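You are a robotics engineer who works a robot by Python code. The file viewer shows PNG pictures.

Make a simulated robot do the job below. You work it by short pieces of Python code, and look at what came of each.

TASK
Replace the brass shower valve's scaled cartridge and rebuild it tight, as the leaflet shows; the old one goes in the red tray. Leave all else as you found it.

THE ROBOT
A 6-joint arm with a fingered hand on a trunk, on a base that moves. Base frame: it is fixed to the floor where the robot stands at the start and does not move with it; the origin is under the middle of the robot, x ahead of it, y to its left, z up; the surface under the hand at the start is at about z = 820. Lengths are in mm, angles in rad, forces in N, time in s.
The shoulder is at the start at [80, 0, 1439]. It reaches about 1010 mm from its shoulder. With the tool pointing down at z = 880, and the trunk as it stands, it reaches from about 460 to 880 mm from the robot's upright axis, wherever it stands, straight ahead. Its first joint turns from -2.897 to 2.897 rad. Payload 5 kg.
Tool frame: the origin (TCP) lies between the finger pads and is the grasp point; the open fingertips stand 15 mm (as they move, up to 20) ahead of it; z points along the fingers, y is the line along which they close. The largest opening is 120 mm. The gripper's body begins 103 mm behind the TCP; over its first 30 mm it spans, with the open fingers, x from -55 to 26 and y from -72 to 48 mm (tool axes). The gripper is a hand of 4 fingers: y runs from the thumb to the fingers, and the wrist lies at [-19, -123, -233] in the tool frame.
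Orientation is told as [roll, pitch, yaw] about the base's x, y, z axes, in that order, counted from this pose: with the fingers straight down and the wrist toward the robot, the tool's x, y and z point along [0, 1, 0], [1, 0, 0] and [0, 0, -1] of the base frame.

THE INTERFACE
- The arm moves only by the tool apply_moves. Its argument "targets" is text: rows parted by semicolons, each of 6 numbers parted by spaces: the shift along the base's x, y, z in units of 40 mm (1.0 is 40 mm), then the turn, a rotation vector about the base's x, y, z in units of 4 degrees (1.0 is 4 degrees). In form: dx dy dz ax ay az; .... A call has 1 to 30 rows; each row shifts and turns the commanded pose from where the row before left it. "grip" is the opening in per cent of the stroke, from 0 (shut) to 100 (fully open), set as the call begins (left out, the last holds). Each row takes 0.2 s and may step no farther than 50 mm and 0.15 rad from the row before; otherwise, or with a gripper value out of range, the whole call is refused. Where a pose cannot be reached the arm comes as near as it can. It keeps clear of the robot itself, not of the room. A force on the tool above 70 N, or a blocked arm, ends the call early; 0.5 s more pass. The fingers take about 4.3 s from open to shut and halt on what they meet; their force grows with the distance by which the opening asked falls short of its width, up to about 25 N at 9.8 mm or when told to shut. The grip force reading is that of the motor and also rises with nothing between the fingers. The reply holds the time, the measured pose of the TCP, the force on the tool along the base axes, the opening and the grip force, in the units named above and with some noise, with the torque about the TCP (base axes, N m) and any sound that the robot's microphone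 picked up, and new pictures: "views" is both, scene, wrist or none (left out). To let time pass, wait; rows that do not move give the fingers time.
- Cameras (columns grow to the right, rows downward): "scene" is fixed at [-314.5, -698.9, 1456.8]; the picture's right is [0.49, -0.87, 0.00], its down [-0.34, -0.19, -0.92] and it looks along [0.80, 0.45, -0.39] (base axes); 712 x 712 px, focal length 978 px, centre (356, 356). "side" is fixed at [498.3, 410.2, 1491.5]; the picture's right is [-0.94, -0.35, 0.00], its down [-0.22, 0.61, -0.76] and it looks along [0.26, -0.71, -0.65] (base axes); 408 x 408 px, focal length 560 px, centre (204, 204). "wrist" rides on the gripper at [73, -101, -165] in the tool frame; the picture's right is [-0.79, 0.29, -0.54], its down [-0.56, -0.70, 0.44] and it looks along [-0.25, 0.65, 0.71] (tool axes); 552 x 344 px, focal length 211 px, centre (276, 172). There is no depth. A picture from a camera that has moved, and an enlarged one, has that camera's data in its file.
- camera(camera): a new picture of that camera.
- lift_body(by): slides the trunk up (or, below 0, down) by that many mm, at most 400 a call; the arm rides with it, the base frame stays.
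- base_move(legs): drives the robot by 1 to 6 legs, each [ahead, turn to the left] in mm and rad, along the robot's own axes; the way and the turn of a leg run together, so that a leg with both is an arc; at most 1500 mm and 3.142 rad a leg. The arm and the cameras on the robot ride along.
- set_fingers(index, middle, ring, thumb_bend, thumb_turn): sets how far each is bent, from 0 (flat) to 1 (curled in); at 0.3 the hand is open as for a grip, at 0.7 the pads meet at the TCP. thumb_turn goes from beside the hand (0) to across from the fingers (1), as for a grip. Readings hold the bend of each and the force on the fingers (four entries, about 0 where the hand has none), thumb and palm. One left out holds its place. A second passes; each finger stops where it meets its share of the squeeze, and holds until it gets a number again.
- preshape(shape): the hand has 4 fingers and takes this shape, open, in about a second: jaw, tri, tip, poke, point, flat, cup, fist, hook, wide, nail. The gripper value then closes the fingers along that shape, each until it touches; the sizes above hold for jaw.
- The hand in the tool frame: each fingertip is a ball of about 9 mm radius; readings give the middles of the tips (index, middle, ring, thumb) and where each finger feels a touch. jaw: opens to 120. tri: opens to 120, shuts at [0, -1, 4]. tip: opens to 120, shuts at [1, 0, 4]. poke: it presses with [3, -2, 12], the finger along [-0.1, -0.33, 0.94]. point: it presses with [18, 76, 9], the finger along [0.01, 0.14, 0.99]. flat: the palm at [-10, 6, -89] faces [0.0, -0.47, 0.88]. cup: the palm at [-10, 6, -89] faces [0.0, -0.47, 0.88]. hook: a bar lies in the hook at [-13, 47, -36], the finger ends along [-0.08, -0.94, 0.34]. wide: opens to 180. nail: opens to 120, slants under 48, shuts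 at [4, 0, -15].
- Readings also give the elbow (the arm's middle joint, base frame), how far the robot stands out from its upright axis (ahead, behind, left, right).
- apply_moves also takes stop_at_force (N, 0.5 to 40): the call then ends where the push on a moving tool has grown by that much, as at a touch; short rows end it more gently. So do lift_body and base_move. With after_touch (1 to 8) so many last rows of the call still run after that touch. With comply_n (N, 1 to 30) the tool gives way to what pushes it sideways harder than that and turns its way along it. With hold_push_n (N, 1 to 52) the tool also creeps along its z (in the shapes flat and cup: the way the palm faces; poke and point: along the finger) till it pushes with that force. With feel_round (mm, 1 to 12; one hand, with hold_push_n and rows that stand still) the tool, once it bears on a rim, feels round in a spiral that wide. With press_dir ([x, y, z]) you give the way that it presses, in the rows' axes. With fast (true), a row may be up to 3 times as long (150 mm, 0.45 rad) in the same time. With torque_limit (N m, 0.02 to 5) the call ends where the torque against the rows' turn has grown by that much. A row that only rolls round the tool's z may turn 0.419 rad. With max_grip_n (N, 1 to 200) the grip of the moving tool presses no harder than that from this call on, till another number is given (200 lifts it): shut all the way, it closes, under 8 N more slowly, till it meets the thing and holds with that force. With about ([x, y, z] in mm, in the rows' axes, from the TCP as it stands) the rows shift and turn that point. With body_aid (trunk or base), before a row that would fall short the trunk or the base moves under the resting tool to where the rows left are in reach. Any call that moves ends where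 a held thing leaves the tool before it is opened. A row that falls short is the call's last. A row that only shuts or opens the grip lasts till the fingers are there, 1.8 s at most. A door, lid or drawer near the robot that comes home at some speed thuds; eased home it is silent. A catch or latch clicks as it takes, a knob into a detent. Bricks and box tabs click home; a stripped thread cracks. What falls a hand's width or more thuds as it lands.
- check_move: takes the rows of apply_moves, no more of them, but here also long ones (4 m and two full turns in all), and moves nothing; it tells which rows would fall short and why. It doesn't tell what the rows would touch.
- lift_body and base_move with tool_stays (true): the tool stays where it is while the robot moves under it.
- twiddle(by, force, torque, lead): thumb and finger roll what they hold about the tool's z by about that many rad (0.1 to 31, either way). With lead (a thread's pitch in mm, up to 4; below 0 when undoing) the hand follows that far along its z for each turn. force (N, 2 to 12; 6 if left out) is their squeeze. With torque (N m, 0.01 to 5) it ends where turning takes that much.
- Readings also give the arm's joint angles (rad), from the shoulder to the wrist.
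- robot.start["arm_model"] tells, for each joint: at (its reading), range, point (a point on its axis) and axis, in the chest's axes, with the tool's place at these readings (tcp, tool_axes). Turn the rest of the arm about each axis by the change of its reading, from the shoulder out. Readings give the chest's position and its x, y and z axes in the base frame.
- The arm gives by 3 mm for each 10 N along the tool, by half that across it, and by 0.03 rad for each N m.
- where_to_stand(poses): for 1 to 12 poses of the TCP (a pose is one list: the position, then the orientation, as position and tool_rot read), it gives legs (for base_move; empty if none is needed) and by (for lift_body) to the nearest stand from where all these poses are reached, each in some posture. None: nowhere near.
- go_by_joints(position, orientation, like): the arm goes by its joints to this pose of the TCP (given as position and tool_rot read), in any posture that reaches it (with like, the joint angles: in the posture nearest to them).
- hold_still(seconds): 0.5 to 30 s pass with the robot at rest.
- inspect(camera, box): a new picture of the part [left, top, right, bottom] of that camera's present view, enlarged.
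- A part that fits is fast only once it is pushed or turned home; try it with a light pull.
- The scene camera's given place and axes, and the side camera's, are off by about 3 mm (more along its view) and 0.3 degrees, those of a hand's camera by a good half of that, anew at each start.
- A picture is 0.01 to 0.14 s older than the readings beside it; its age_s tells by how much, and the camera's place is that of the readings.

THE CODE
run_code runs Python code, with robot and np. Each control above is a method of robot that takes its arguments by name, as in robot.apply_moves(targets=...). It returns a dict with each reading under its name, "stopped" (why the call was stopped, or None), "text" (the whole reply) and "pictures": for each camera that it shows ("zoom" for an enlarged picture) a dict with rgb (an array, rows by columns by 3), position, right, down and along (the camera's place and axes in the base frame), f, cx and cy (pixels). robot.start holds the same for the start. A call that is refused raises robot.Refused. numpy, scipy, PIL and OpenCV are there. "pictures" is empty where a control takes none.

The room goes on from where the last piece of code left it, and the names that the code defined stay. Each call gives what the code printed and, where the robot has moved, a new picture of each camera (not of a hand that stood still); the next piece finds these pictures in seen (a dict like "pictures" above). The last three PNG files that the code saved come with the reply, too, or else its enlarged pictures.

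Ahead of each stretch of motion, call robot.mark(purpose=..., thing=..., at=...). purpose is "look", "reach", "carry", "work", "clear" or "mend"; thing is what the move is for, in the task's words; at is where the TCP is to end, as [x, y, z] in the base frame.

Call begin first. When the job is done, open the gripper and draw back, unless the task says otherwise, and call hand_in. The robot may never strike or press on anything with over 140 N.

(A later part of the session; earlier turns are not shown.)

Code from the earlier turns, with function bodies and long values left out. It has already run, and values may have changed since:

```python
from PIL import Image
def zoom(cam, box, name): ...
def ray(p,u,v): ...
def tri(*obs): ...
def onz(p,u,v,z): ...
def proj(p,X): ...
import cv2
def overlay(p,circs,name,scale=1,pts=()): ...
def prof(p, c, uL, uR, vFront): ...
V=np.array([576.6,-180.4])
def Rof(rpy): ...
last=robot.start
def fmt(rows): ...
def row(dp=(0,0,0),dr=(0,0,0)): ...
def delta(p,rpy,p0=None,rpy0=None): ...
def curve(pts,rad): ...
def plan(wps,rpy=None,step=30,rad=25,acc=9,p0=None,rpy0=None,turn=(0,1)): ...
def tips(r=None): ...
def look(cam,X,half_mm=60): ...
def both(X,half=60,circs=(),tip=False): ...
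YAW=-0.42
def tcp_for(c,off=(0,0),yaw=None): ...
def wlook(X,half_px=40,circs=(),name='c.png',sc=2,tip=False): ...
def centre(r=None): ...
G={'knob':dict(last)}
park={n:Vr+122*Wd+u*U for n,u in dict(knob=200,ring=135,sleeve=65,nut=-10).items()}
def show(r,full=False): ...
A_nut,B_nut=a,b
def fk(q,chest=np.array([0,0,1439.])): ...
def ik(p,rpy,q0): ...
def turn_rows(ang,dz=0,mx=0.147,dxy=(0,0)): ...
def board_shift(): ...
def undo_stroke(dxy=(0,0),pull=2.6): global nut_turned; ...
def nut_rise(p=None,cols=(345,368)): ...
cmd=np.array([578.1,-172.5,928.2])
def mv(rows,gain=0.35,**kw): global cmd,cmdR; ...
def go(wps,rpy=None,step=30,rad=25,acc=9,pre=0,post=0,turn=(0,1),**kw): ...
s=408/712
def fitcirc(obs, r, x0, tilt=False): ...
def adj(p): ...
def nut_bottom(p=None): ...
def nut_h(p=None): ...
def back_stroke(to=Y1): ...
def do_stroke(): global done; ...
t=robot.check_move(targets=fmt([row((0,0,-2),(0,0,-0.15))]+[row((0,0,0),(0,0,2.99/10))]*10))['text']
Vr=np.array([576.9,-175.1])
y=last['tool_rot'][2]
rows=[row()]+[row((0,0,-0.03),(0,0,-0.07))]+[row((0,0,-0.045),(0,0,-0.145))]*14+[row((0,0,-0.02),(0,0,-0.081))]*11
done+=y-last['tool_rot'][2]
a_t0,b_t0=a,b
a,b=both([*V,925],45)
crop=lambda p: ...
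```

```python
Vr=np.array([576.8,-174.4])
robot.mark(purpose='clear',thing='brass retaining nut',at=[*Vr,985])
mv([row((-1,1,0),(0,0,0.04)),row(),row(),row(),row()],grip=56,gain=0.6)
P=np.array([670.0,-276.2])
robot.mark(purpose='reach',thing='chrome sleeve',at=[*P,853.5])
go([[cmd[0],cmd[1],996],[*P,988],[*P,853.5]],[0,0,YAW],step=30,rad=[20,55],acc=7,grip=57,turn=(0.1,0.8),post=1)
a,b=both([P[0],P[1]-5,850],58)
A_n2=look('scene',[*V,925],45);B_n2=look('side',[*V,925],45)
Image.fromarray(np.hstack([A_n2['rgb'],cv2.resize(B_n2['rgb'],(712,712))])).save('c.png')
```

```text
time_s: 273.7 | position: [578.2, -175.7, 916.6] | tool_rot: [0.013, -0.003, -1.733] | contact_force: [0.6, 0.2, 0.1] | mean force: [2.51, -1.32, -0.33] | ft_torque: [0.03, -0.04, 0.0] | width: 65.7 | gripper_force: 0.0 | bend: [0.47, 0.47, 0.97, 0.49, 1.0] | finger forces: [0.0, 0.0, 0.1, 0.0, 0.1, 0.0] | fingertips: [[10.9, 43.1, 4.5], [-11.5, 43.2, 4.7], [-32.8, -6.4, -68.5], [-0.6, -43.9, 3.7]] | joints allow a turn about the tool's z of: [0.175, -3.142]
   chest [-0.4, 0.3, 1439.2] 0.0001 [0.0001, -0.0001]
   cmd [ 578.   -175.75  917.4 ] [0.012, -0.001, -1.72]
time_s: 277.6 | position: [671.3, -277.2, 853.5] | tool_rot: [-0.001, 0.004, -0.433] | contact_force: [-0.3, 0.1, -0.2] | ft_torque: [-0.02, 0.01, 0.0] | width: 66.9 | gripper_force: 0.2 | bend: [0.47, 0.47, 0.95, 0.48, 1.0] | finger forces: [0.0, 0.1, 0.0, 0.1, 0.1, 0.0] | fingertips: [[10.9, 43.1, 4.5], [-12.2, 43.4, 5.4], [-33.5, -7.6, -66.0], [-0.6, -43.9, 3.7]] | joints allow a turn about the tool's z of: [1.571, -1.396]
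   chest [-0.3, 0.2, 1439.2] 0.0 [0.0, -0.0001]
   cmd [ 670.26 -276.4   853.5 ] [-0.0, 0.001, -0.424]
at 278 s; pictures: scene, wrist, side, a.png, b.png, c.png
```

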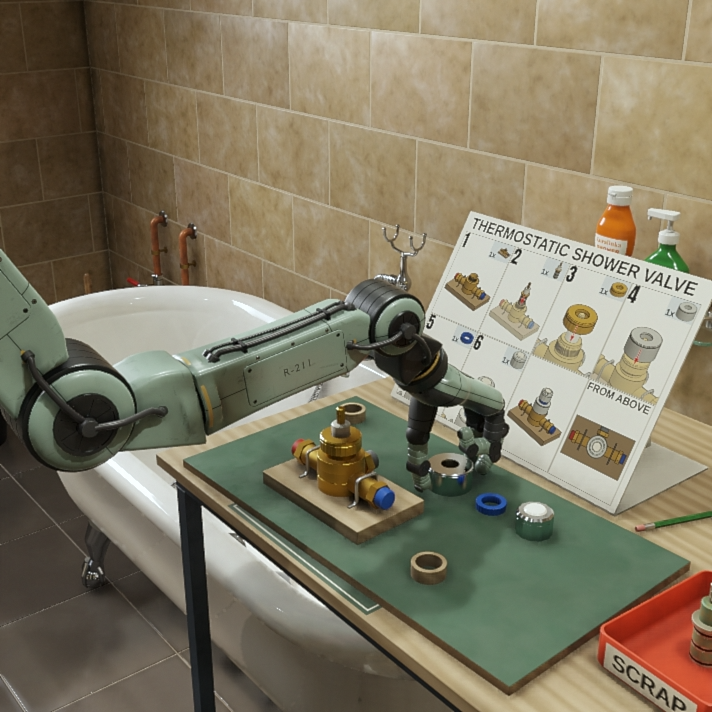

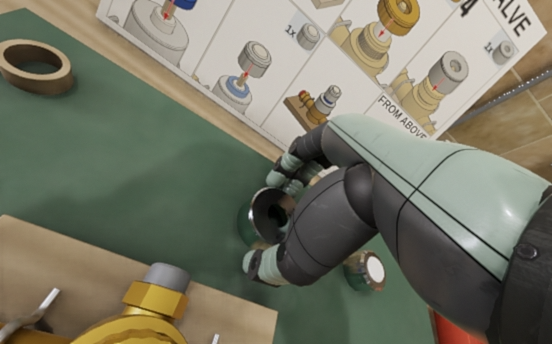

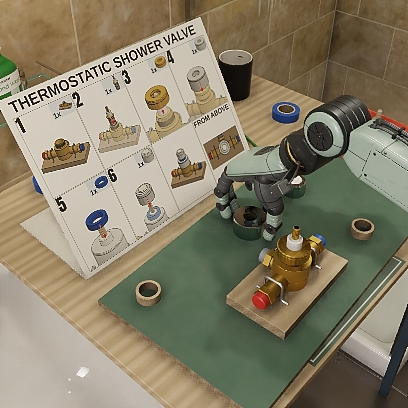

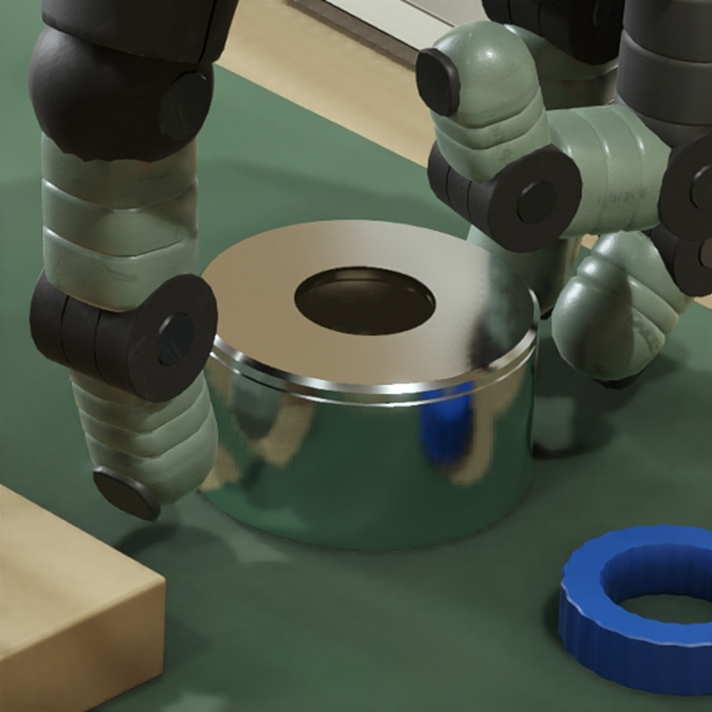

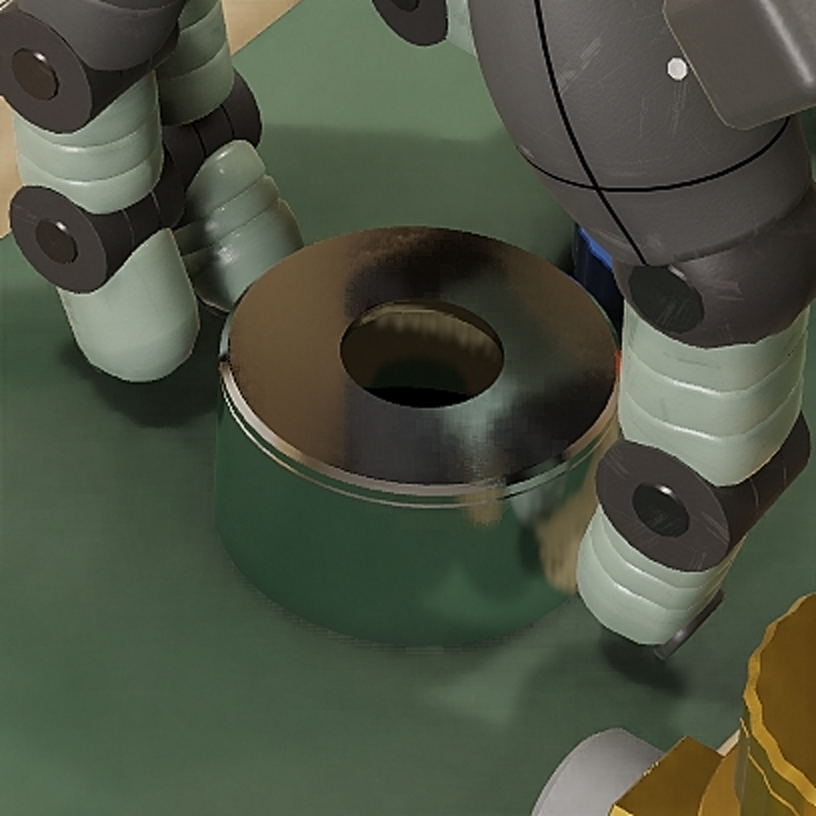

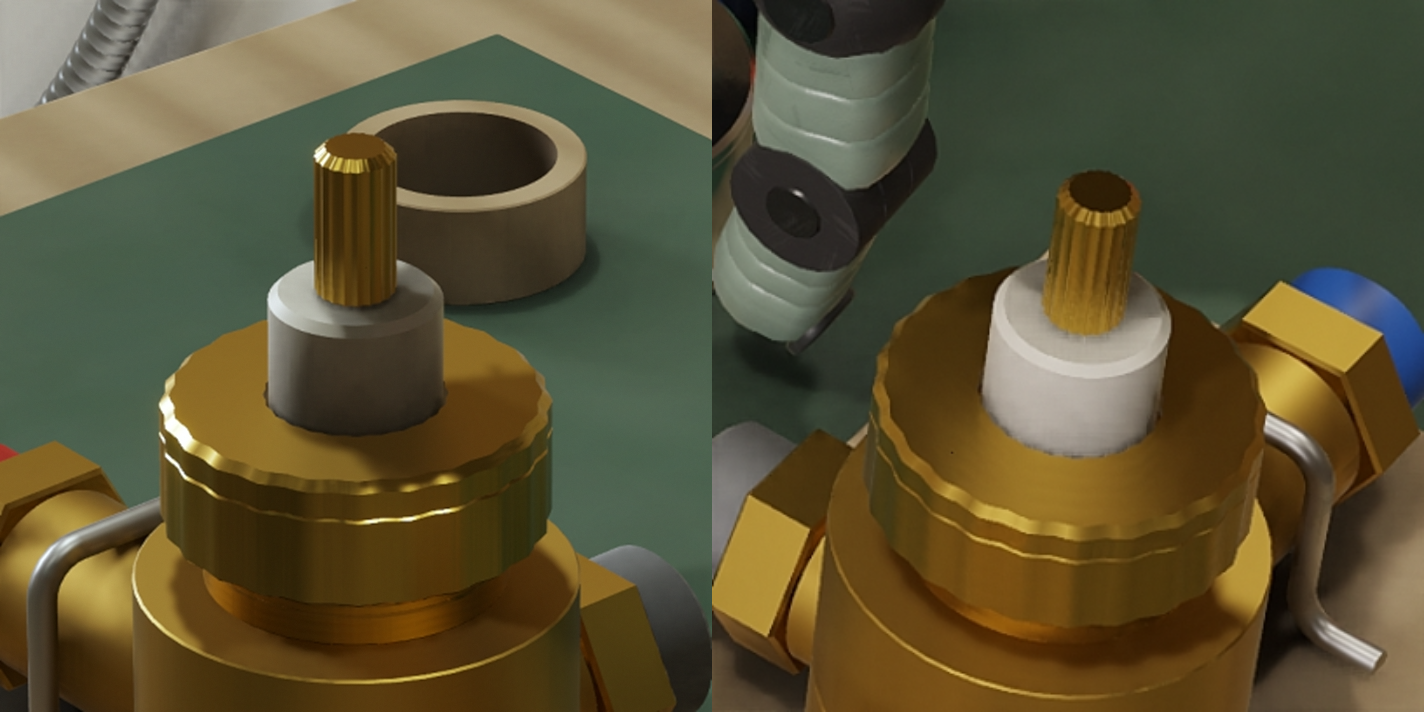

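```python
print(tri((adj(A_n2),355.5,146),(adj(B_n2),(1100-712)*s,190*s)))
Vr=np.array([576.5,-174.2])
mv([row((-0.5,0.4,0))]+[row()]*5,grip=0,max_grip_n=18)
print(centre());G['sleeve2']=dict(last)
if last['gripper_force']>6 and sum(t is not None for t in last['touch'])==3:
    T=tcp_for(Vr,(0,-0.2))
    robot.mark(purpose='carry',thing='chrome sleeve, onto the valve',at=[*T,916])
    go([[cmd[0],cmd[1],1000],[*T,1002],[*T,948]],[0,0,YAW],step=32,rad=[55,16],acc=6,post=1)
a,b=both([*V,935],50)
```

```text
(array([ 576.16, -180.2 ,  953.51]), [0.02, 0.02])
time_s: 280.0 | position: [670.9, -275.2, 852.8] | tool_rot: [-0.001, 0.002, -0.433] | contact_force: [-0.9, -1.1, -0.1] | mean force: [0.09, -0.03, -0.1] | ft_torque: [0.04, -0.02, 0.0] | width: 48.9 | gripper_force: 17.9 | bend: [0.54, 0.54, 1.0, 0.54, 1.0] | finger forces: [7.9, 8.4, 0.0, 0.0, 16.3, 0.0] | fingertips: [[12.5, 33.2, 4.6], [-10.6, 34.4, 5.0], [-32.9, -7.2, -78.2], [0.7, -35.4, 2.7]] | touch: [[7.7, 27.3, 4.0], [-8.6, 26.6, 3.9], -, [-0.5, -28.0, 2.3]] | joints allow a turn about the tool's z of: [1.571, -1.396]
   chest [-0.2, 0.2, 1439.2] 0.0 [0.0001, -0.0001]
   cmd [ 670.16 -275.72  853.25] [-0.001, 0.001, -0.427]
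(array([0.7 , 0.08, 3.4 ]), np.float64(28.10523106560834), array([ 671.26, -274.59,  849.4 ]))
time_s: 283.4 | position: [576.7, -173.7, 949.4] | tool_rot: [0.0, 0.006, -0.426] | contact_force: [-1.3, 0.3, -0.7] | ft_torque: [0.0, -0.04, -0.02] | width: 48.5 | gripper_force: 17.8 | bend: [0.54, 0.54, 1.0, 0.55, 1.0] | finger forces: [8.5, 9.0, 0.0, 0.0, 17.1, 0.0] | fingertips: [[11.0, 32.8, 5.3], [-10.9, 33.1, 4.5], [-33.3, -5.4, -77.6], [1.3, -34.9, 3.0]] | touch: [[8.7, 27.1, 4.9], [-10.2, 27.1, 4.0], -, [1.5, -28.3, 2.5]] | joints allow a turn about the tool's z of: [1.396, -1.571]
   chest [-0.1, 0.1, 1439.2] 0.0 [0.0002, -0.0002]
   cmd [ 576.69 -174.17  948.28] [0.0, 0.002, -0.422]
at 283 s; pictures: scene, wrist, side, a.png, b.png
```

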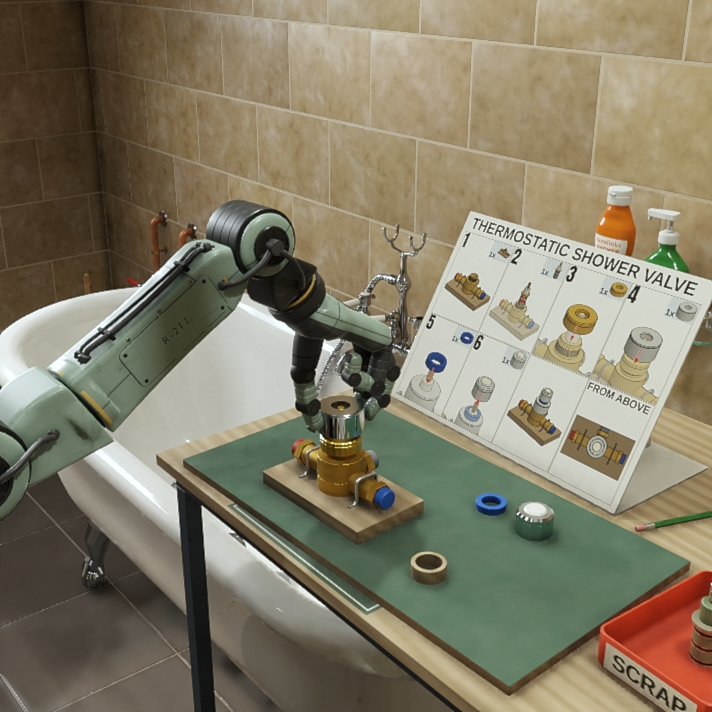

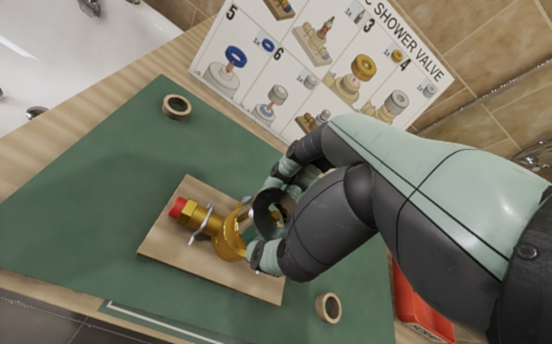

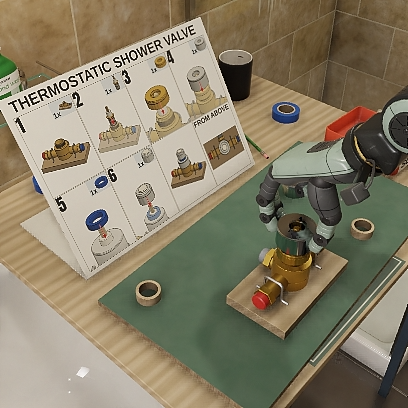

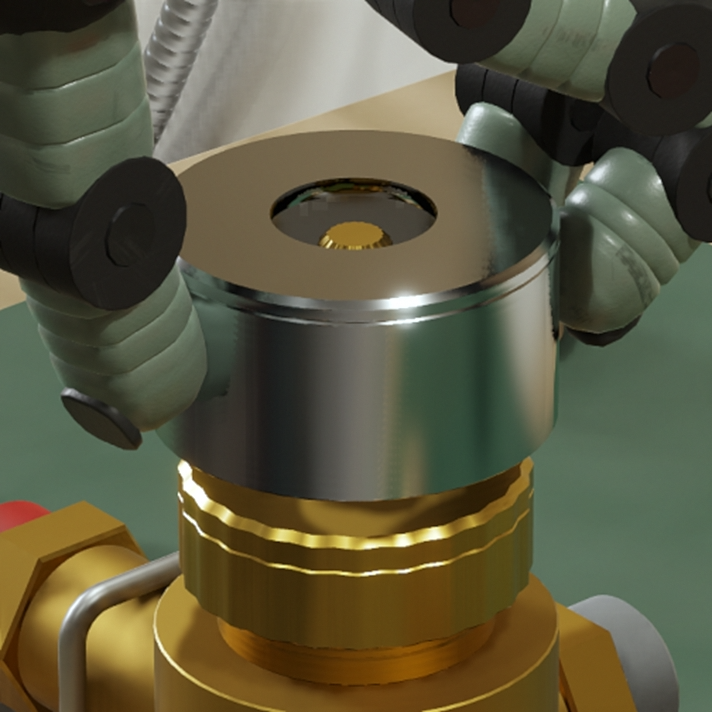

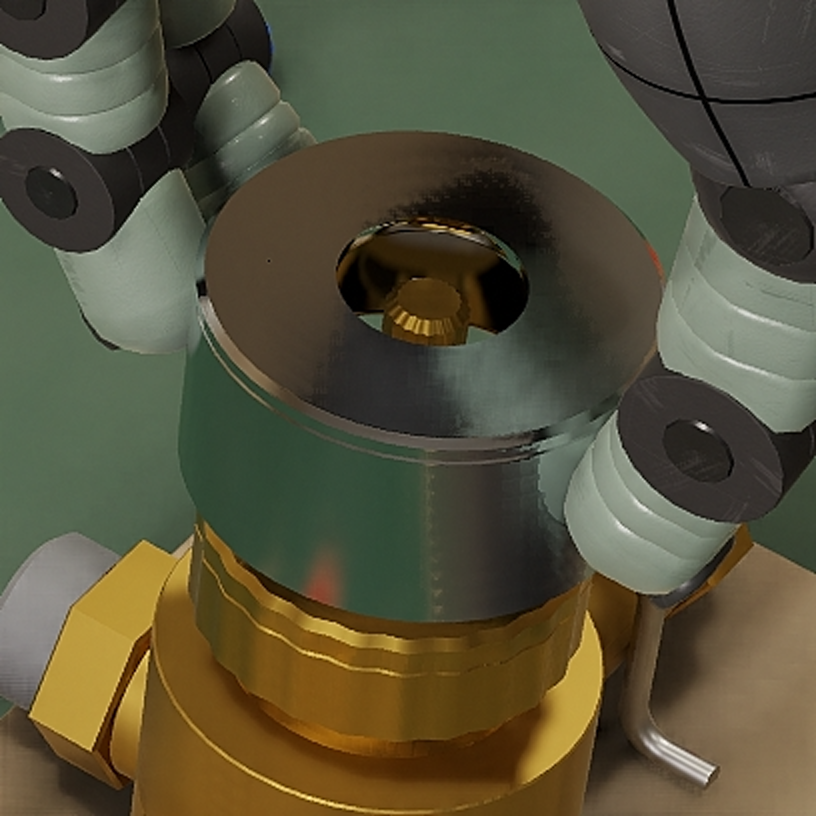

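```python
print(tri((adj(a),354.5,213.5),(adj(b),433/2,281/2)))
robot.mark(purpose='work',thing='chrome sleeve: press it home',at=[*T,915])
mv([row((0,0,-4.5))]*4+[row((0,0,-2.5))]*4+[row((0,0,-2))]*8,stop_at_force=17,max_grip_n=24)
a,b=both([*V,925],55)
```

```text
(array([ 576.01, -180.06,  956.59]), [0.08, 0.08])
time_s: 287.4 | position: [576.9, -175.0, 914.9] | tool_rot: [-0.001, -0.001, -0.427] | contact_force: [0.4, -0.5, 2.6] | ft_torque: [0.06, 0.0, -0.05] | width: 46.6 | gripper_force: 23.7 | bend: [0.55, 0.55, 1.0, 0.55, 1.0] | finger forces: [11.8, 11.1, 0.1, 0.0, 22.7, 0.0] | fingertips: [[12.3, 31.8, 4.2], [-12.1, 32.5, 4.1], [-33.3, -5.4, -77.6], [1.3, -34.9, 3.0]] | touch: [[10.0, 26.0, 4.7], [-10.2, 27.2, 3.6], -, [0.2, -29.4, 2.5]] | joints allow a turn about the tool's z of: [1.571, -1.92] | heard: snap | stopped in row 16: the force on the tool changed by as much as was asked; the commanded pose now lies on the row's line, as far along as the tool got
   chest [-0.2, 0.1, 1439.5] 0.0 [-0.0006, 0.0001]
   cmd [ 576.76 -174.46  914.12] [-0.001, -0.001, -0.427]
at 287 s; pictures: scene, wrist, side, a.png, b.png
```

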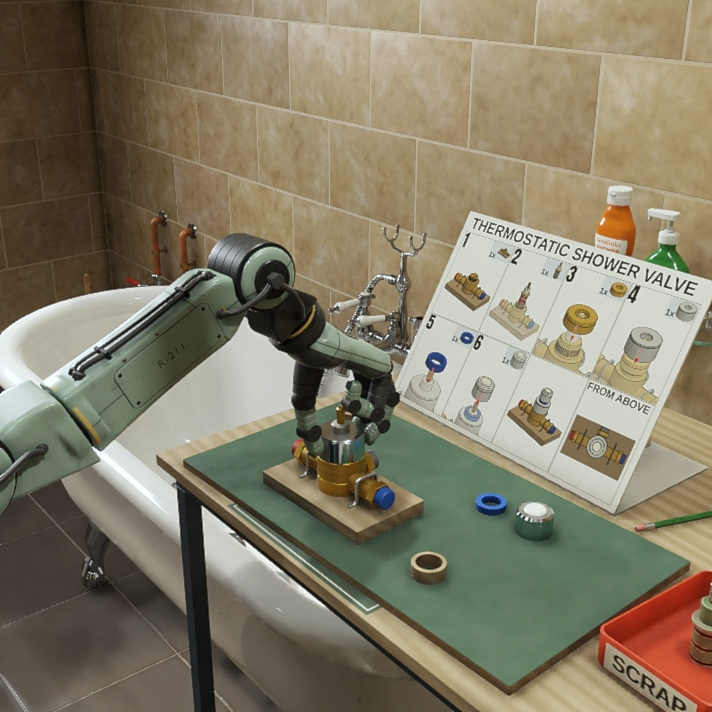

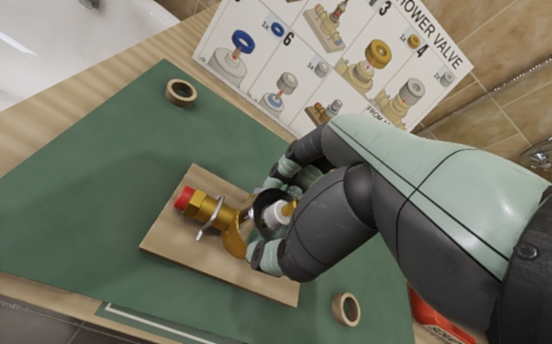

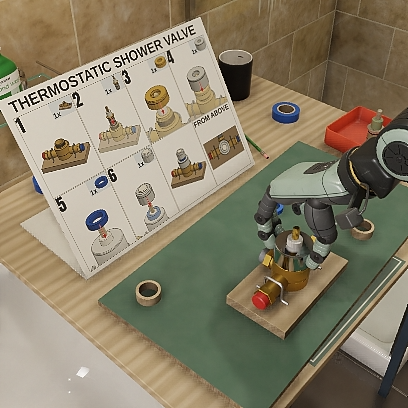

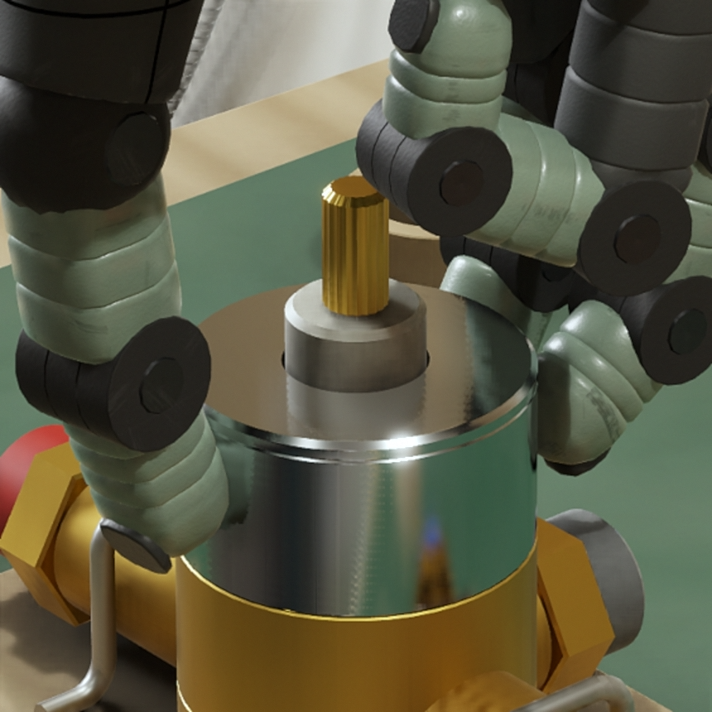

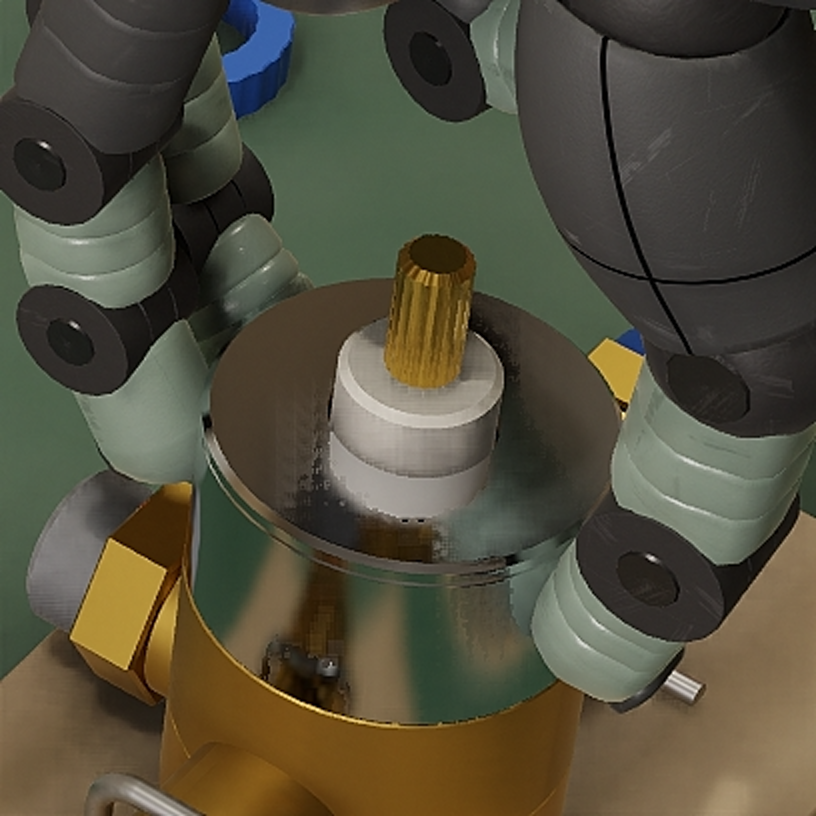

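```python
robot.mark(purpose='work',thing='chrome sleeve: light check pull',at=[*T,916])
mv([row((0,0,1.5)),row((0,0,1.3)),row(),row()])
a,b=both([*V,925],55)
R1=look('scene',[*park['ring'],836],35);Image.fromarray(R1['rgb']).save('c.png')
```

```text
time_s: 288.3 | position: [577.0, -175.1, 915.3] | tool_rot: [-0.001, 0.001, -0.427] | contact_force: [-0.1, 0.0, -1.5] | mean force: [-0.12, 0.75, -1.52] | ft_torque: [0.01, -0.01, 0.02] | width: 46.9 | gripper_force: 23.9 | bend: [0.55, 0.55, 1.0, 0.55, 1.0] | finger forces: [11.2, 10.4, 0.1, 0.0, 22.3, 0.1] | fingertips: [[12.3, 31.8, 4.2], [-12.1, 32.5, 4.1], [-33.3, -5.4, -77.6], [0.9, -36.7, 3.5]] | touch: [[9.7, 26.0, 5.4], [-10.3, 27.2, 4.2], -, [0.3, -28.4, 3.0]] | joints allow a turn about the tool's z of: [1.571, -1.745]
   chest [1.7, 0.0, 1438.3] 0.0 [0.0002, -0.0001]
   cmd [ 576.84 -174.68  916.35] [-0.001, -0.0, -0.427]
at 288 s; pictures: scene, wrist, side, a.png, b.png, c.png
```

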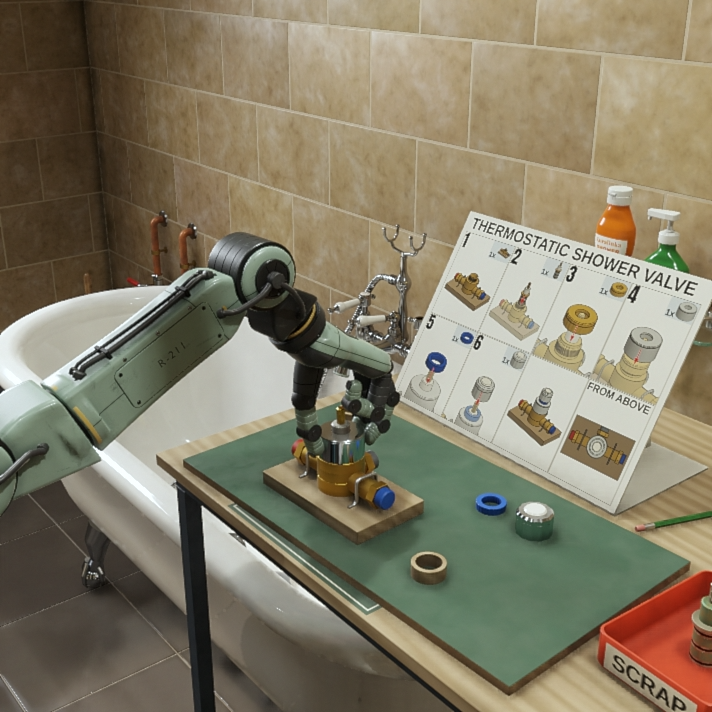

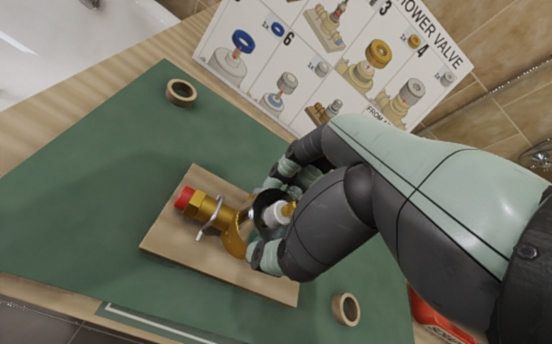

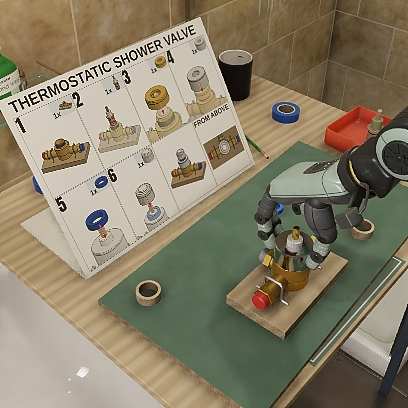

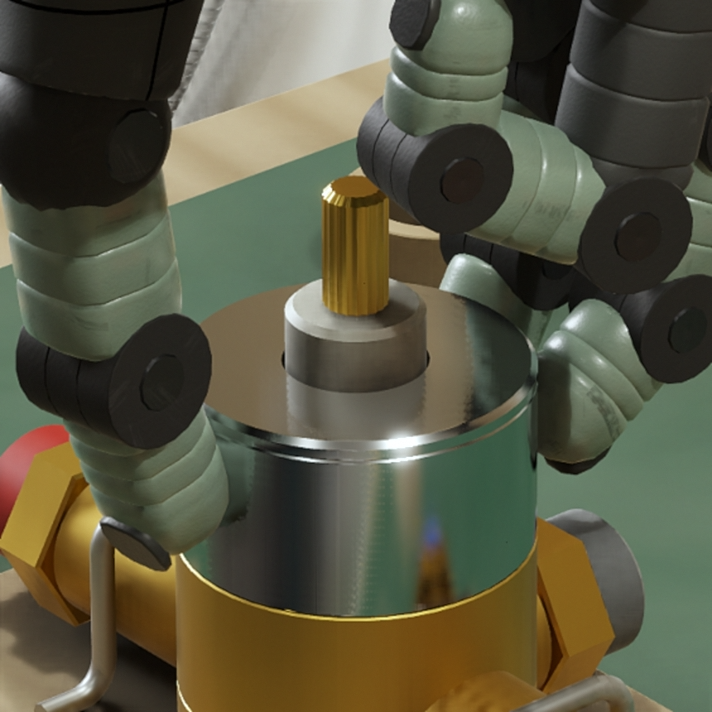

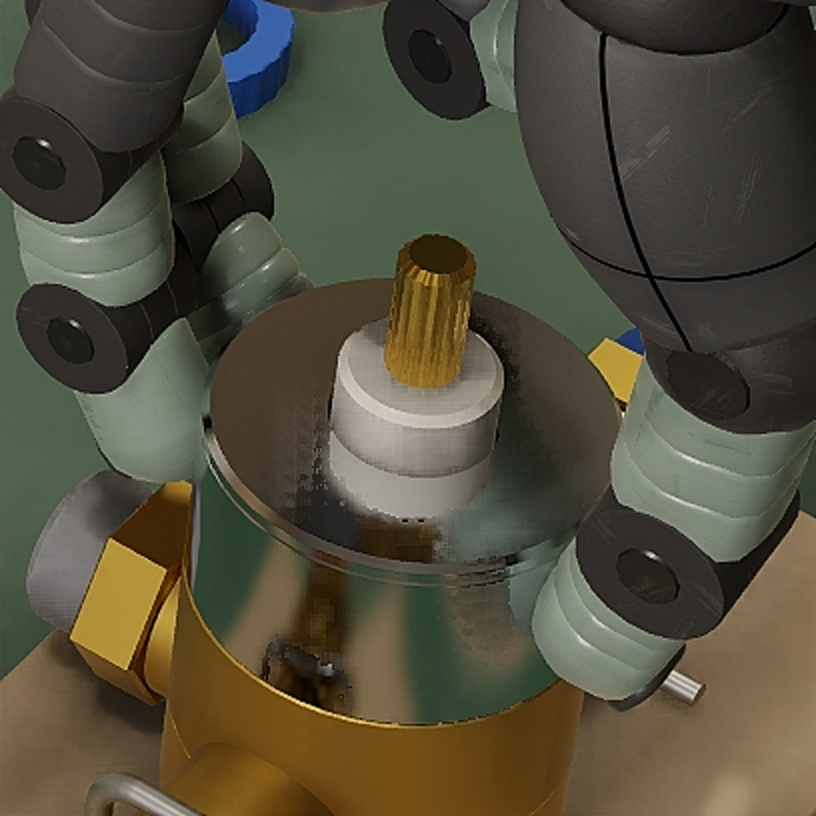

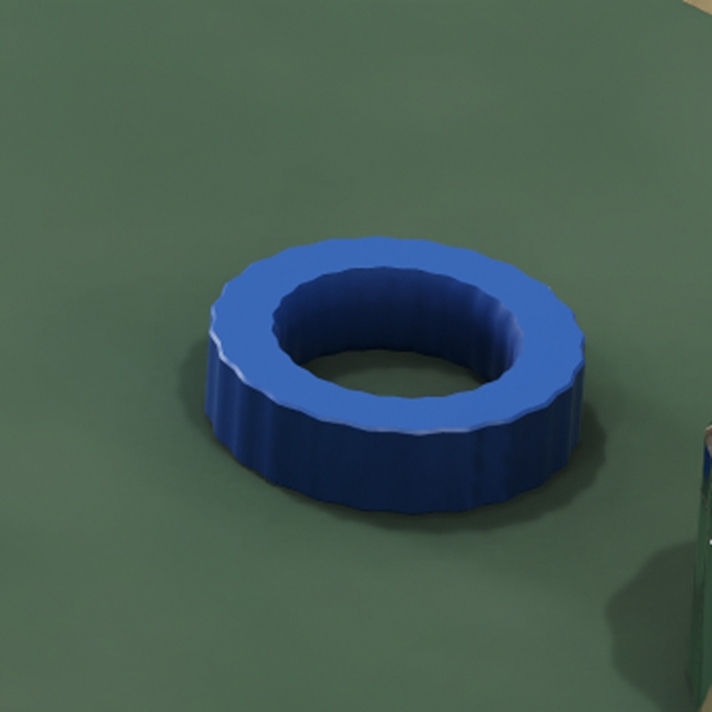

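```python
robot.mark(purpose='clear',thing='chrome sleeve',at=[*Vr,985])
mv([row()],grip=55,gain=0.5)
RG=np.array([646.1,-341.3]);T=tcp_for(RG,(3.2,-0.3))
robot.mark(purpose='reach',thing='blue ring',at=[*T,827])
go([[cmd[0],cmd[1],992],[*T,985],[*T,905]],[0,-0.025,YAW],step=38,rad=[20,65],acc=10,turn=(0.2,0.9))
show(robot.preshape(shape='nail'))
go([[*T,836]],[0,-0.025,YAW],step=6,acc=3,grip=37)
a,b=both([RG[0],RG[1]-6,842],50)
w=wlook([*RG,836],45)
```

```text
time_s: 289.8 | position: [577.3, -173.5, 916.4] | tool_rot: [-0.001, 0.001, -0.427] | contact_force: [-0.6, -0.6, -0.2] | mean force: [0.17, -0.01, -0.57] | ft_torque: [0.05, 0.0, -0.02] | width: 65.8 | gripper_force: 0.1 | bend: [0.48, 0.48, 0.96, 0.48, 1.0] | finger forces: [0.0, 0.0, 0.1, 0.0, 0.0, 0.0] | fingertips: [[11.3, 41.3, 4.7], [-11.5, 41.9, 5.4], [-33.7, -8.6, -67.2], [-0.6, -43.7, 2.9]] | joints allow a turn about the tool's z of: [1.571, -1.745]
   chest [1.5, 0.0, 1438.4] 0.0 [0.0, 0.0]
   cmd [ 577.07 -174.09  916.38] [-0.001, 0.0, -0.427]
time_s: 292.7 | position: [643.6, -345.8, 905.2] | tool_rot: [0.0, -0.025, -0.414] | contact_force: [0.3, -0.5, -0.2] | ft_torque: [-0.01, -0.03, 0.02] | width: 65.8 | gripper_force: 0.0 | bend: [0.48, 0.48, 0.95, 0.48, 1.0] | finger forces: [0.1, 0.0, 0.0, 0.0, 0.0, 0.0] | fingertips: [[11.3, 41.3, 4.7], [-11.5, 41.9, 5.4], [-32.9, -9.4, -65.6], [-0.6, -43.7, 2.9]] | joints allow a turn about the tool's z of: [1.92, -1.396]
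   chest [1.6, 0.0, 1438.4] 0.0 [0.0, 0.0]
   cmd [ 644.78 -344.64  905.04] [-0.0, -0.025, -0.418]
time_s: 293.6 | position: [643.5, -346.0, 904.8] | tool_rot: [0.0, -0.025, -0.414] | contact_force: [0.2, 0.8, 0.4] | ft_torque: [0.05, -0.01, 0.03] | width: 117.4 | gripper_force: 0.0 | bend: [0.31, 0.91, 0.95, 0.3, 0.97] | finger forces: [0.0, 0.1, 0.1, 0.1, 0.0, 0.0] | fingertips: [[0.7, 67.8, 3.6], [-11.5, -3.6, -53.1], [-32.9, -9.4, -65.6], [0.1, -68.5, 3.4]]
   chest [1.6, -0.1, 1438.4] 0.0 [0.0, -0.0001]
time_s: 296.7 | position: [644.2, -345.6, 835.4] | tool_rot: [0.0, -0.023, -0.414] | contact_force: [-0.7, 0.2, -0.2] | ft_torque: [-0.01, 0.02, -0.04] | width: 44.1 | gripper_force: 0.1 | bend: [0.66, 0.93, 0.95, 0.45, 1.0] | finger forces: [0.0, 0.0, 0.1, 0.1, 0.1, 0.0] | fingertips: [[3.2, 31.2, -15.3], [-11.1, -4.4, -56.2], [-32.9, -7.5, -65.2], [2.5, -31.9, -16.2]] | joints allow a turn about the tool's z of: [1.745, -1.047]
   chest [1.6, -0.1, 1438.4] 0.0 [0.0001, -0.0001]
   cmd [ 644.9  -344.6   835.88] [0.0, -0.024, -0.418]
at 297 s; pictures: scene, wrist, side, a.png, b.png, c.png
```

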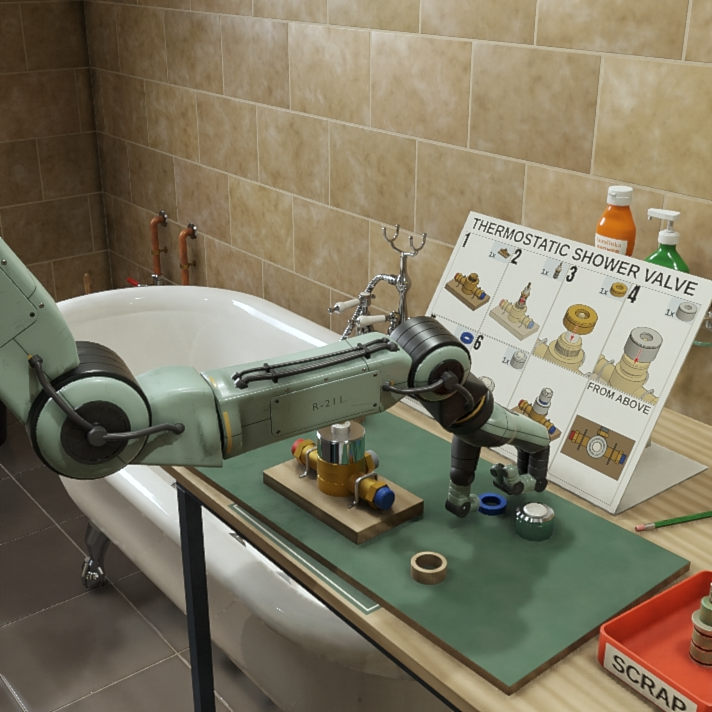

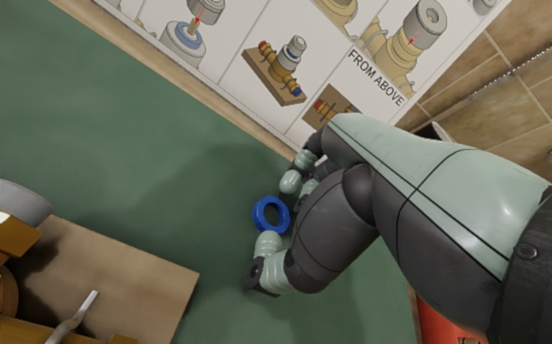

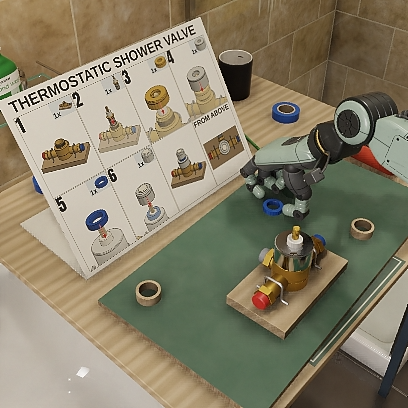

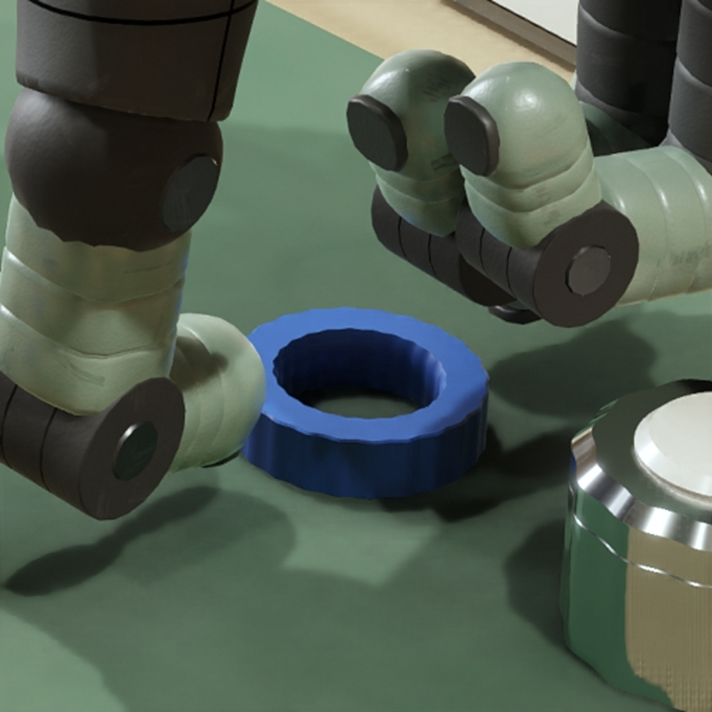

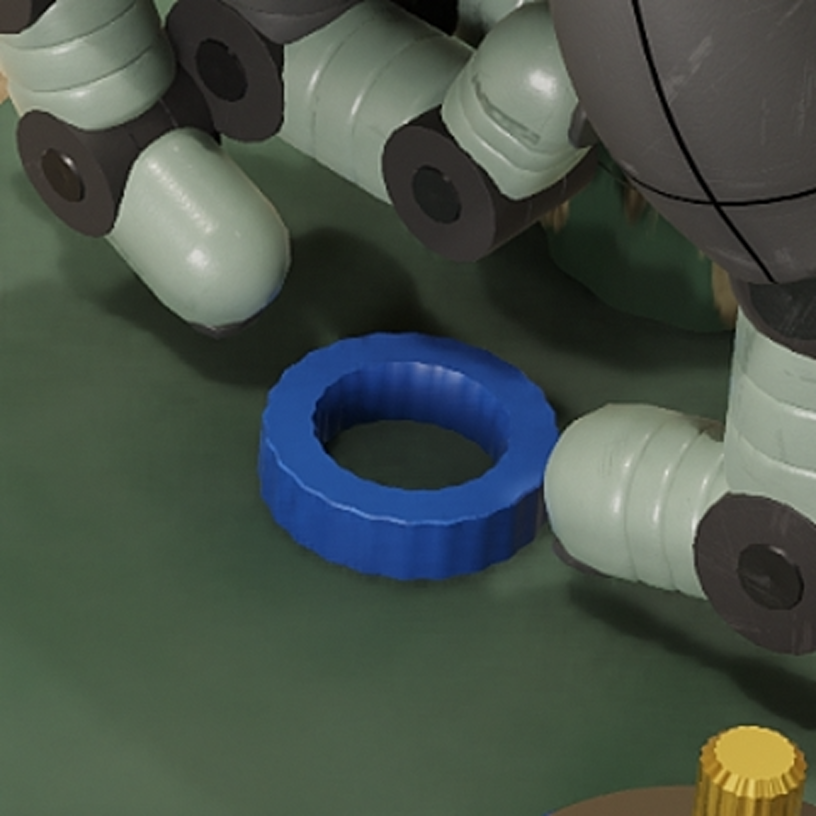

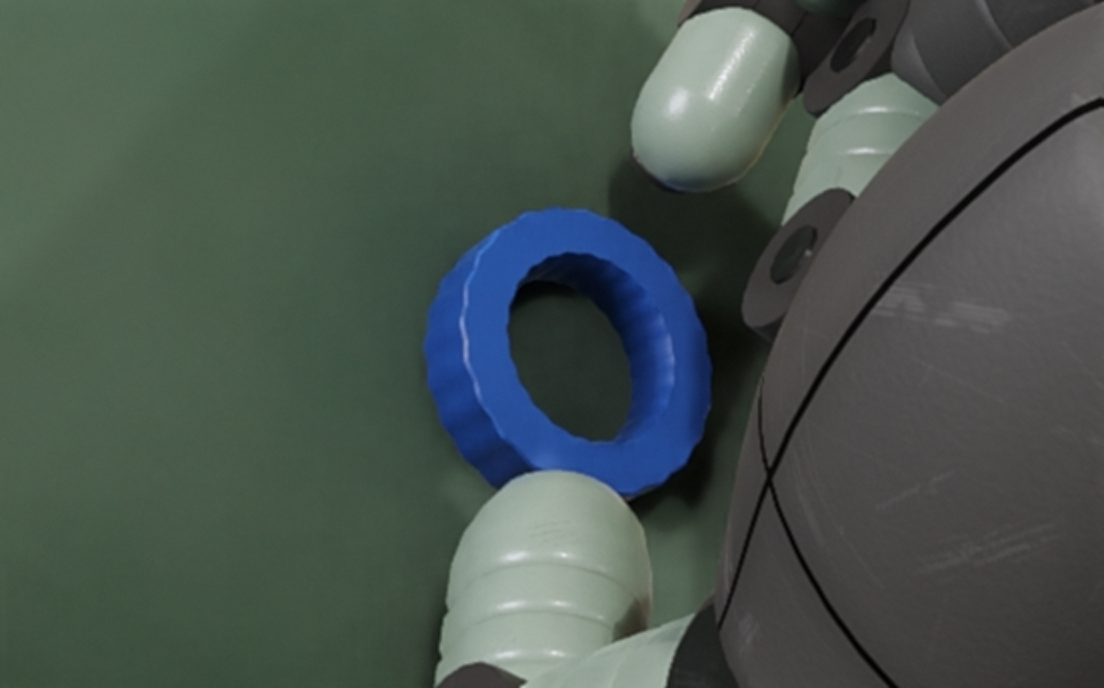

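```python
print('wrist est',onz(w,591/2,348/2,840.3))
mv([row((0.5,1.2,-2.5))]+[row((0,0,-2.5))]+[row((0,0,-1.5))]*7,stop_at_force=3)
a,b=both([RG[0],RG[1]-6,842],50)
w=wlook([*RG,836],45)
```

```text
wrist est [ 644.76 -343.39  840.3 ]
time_s: 298.8 | position: [645.9, -343.8, 826.9] | tool_rot: [0.0, -0.025, -0.414] | contact_force: [0.9, 1.0, 0.4] | ft_torque: [0.04, 0.02, 0.02] | width: 44.7 | gripper_force: 0.1 | bend: [0.65, 0.93, 0.95, 0.45, 1.0] | finger forces: [0.1, 0.0, 0.1, 0.1, 0.7, 0.0] | fingertips: [[3.2, 31.2, -15.3], [-11.1, -4.4, -56.2], [-32.9, -7.5, -65.2], [2.5, -31.9, -16.2]] | touch: [-, -, -, [2.6, -32.9, -6.2]] | joints allow a turn about the tool's z of: [1.571, -1.047] | stopped in row 8: the force on the tool changed by as much as was asked; the commanded pose now lies on the row's line, as far along as the tool got
   chest [1.4, 0.1, 1438.3] 0.0 [-0.0001, 0.0]
   cmd [ 645.9 -343.8  826.9] [0.0, -0.025, -0.414]
at 299 s; pictures: scene, wrist, side, a.png, b.png, c.png
```

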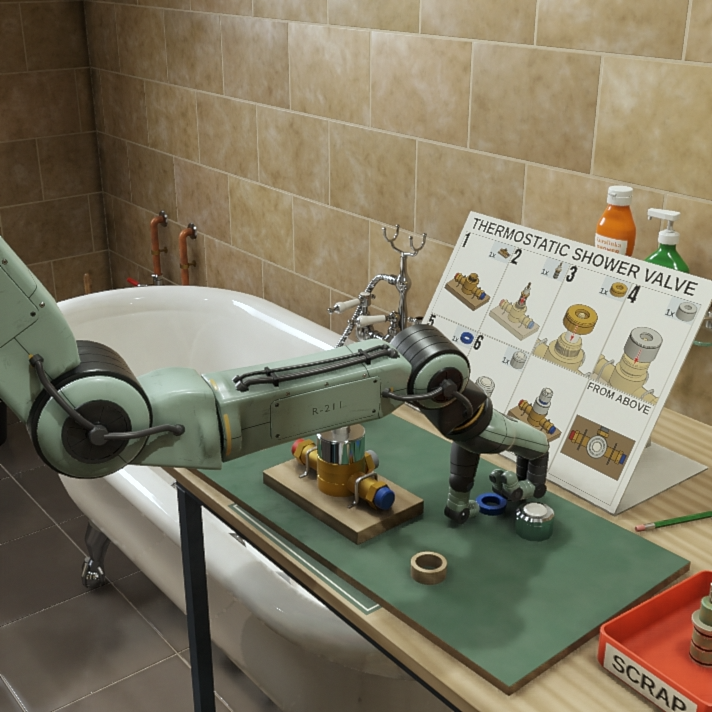

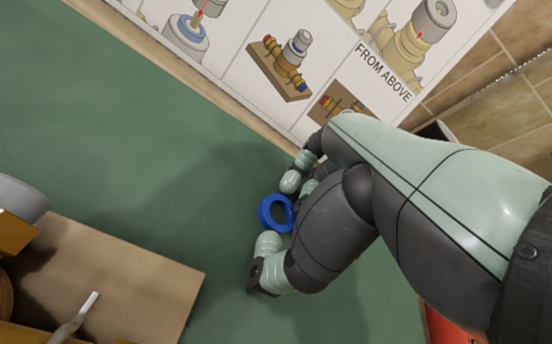

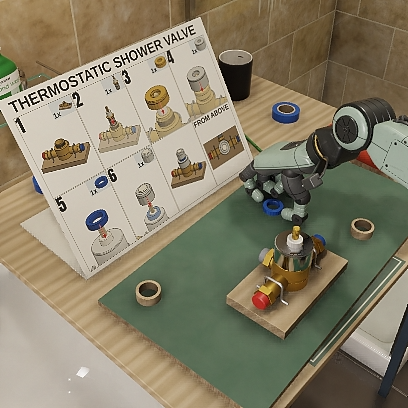

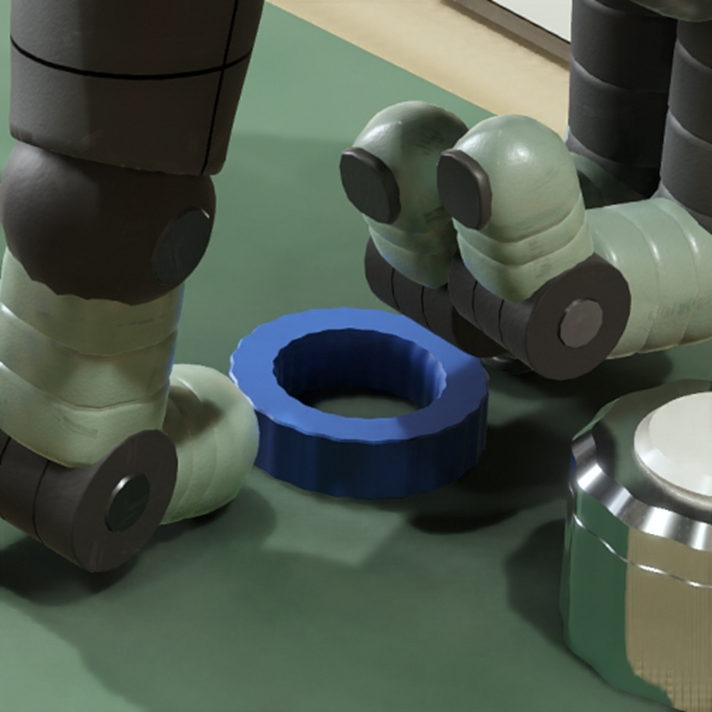

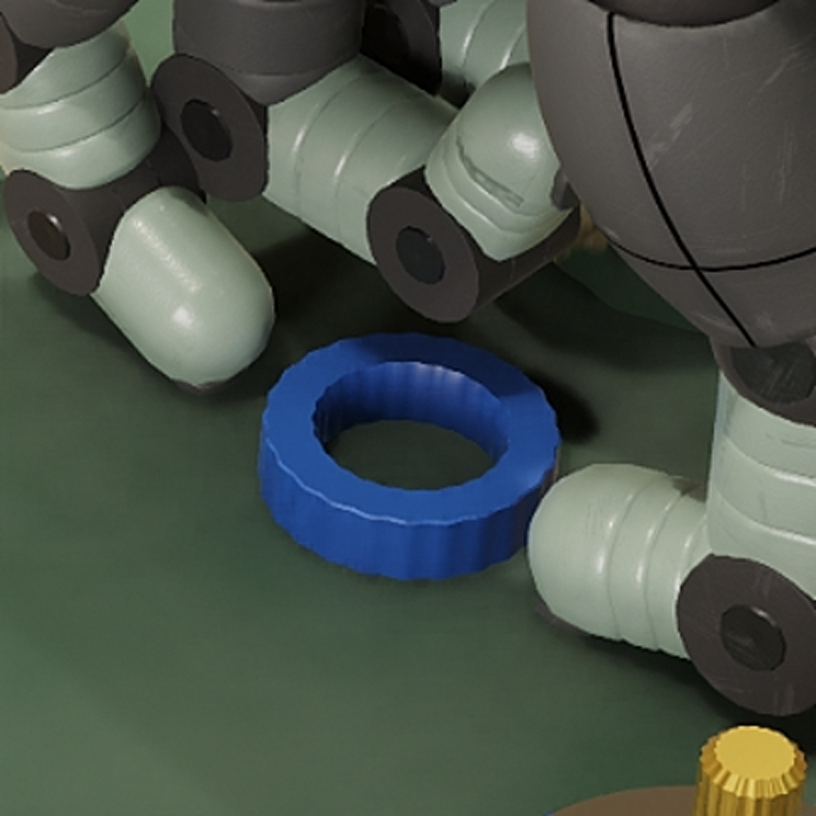

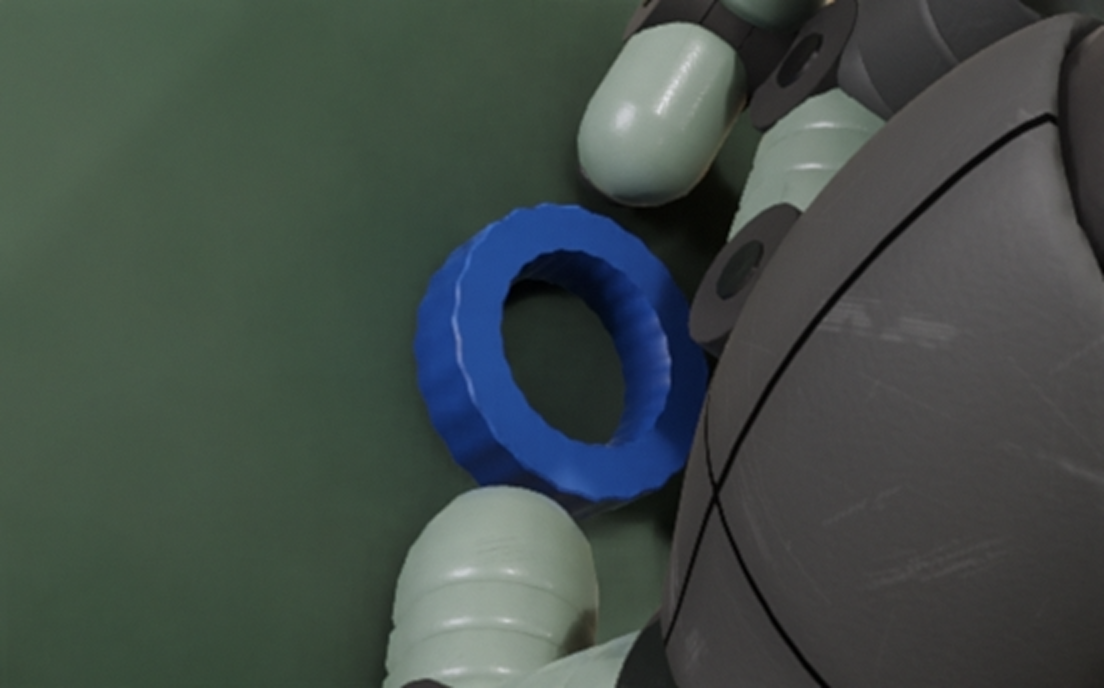

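```python
Rt=Rof(last['tool_rot'])
for nm,p,I,Th,Rc in (('side',b,(208,320),(603,543),(412,426)),('wrist',w,(645,140),(497,575),(585,348))):
    i_=onz(p,I[0]/2,I[1]/2,842.3);t_=onz(p,Th[0]/2,Th[1]/2,842.3);r_=onz(p,Rc[0]/2,Rc[1]/2,840.3)
    print(nm,Rt.T@(i_-r_),Rt.T@(t_-r_))
```

```text
side [ 3.61 29.61 -1.26] [  3.02 -31.37  -2.79]
wrist [ 1.8  31.19 -1.22] [  2.71 -31.28  -2.78]
at 299 s; pictures: none, as the robot has not moved
```

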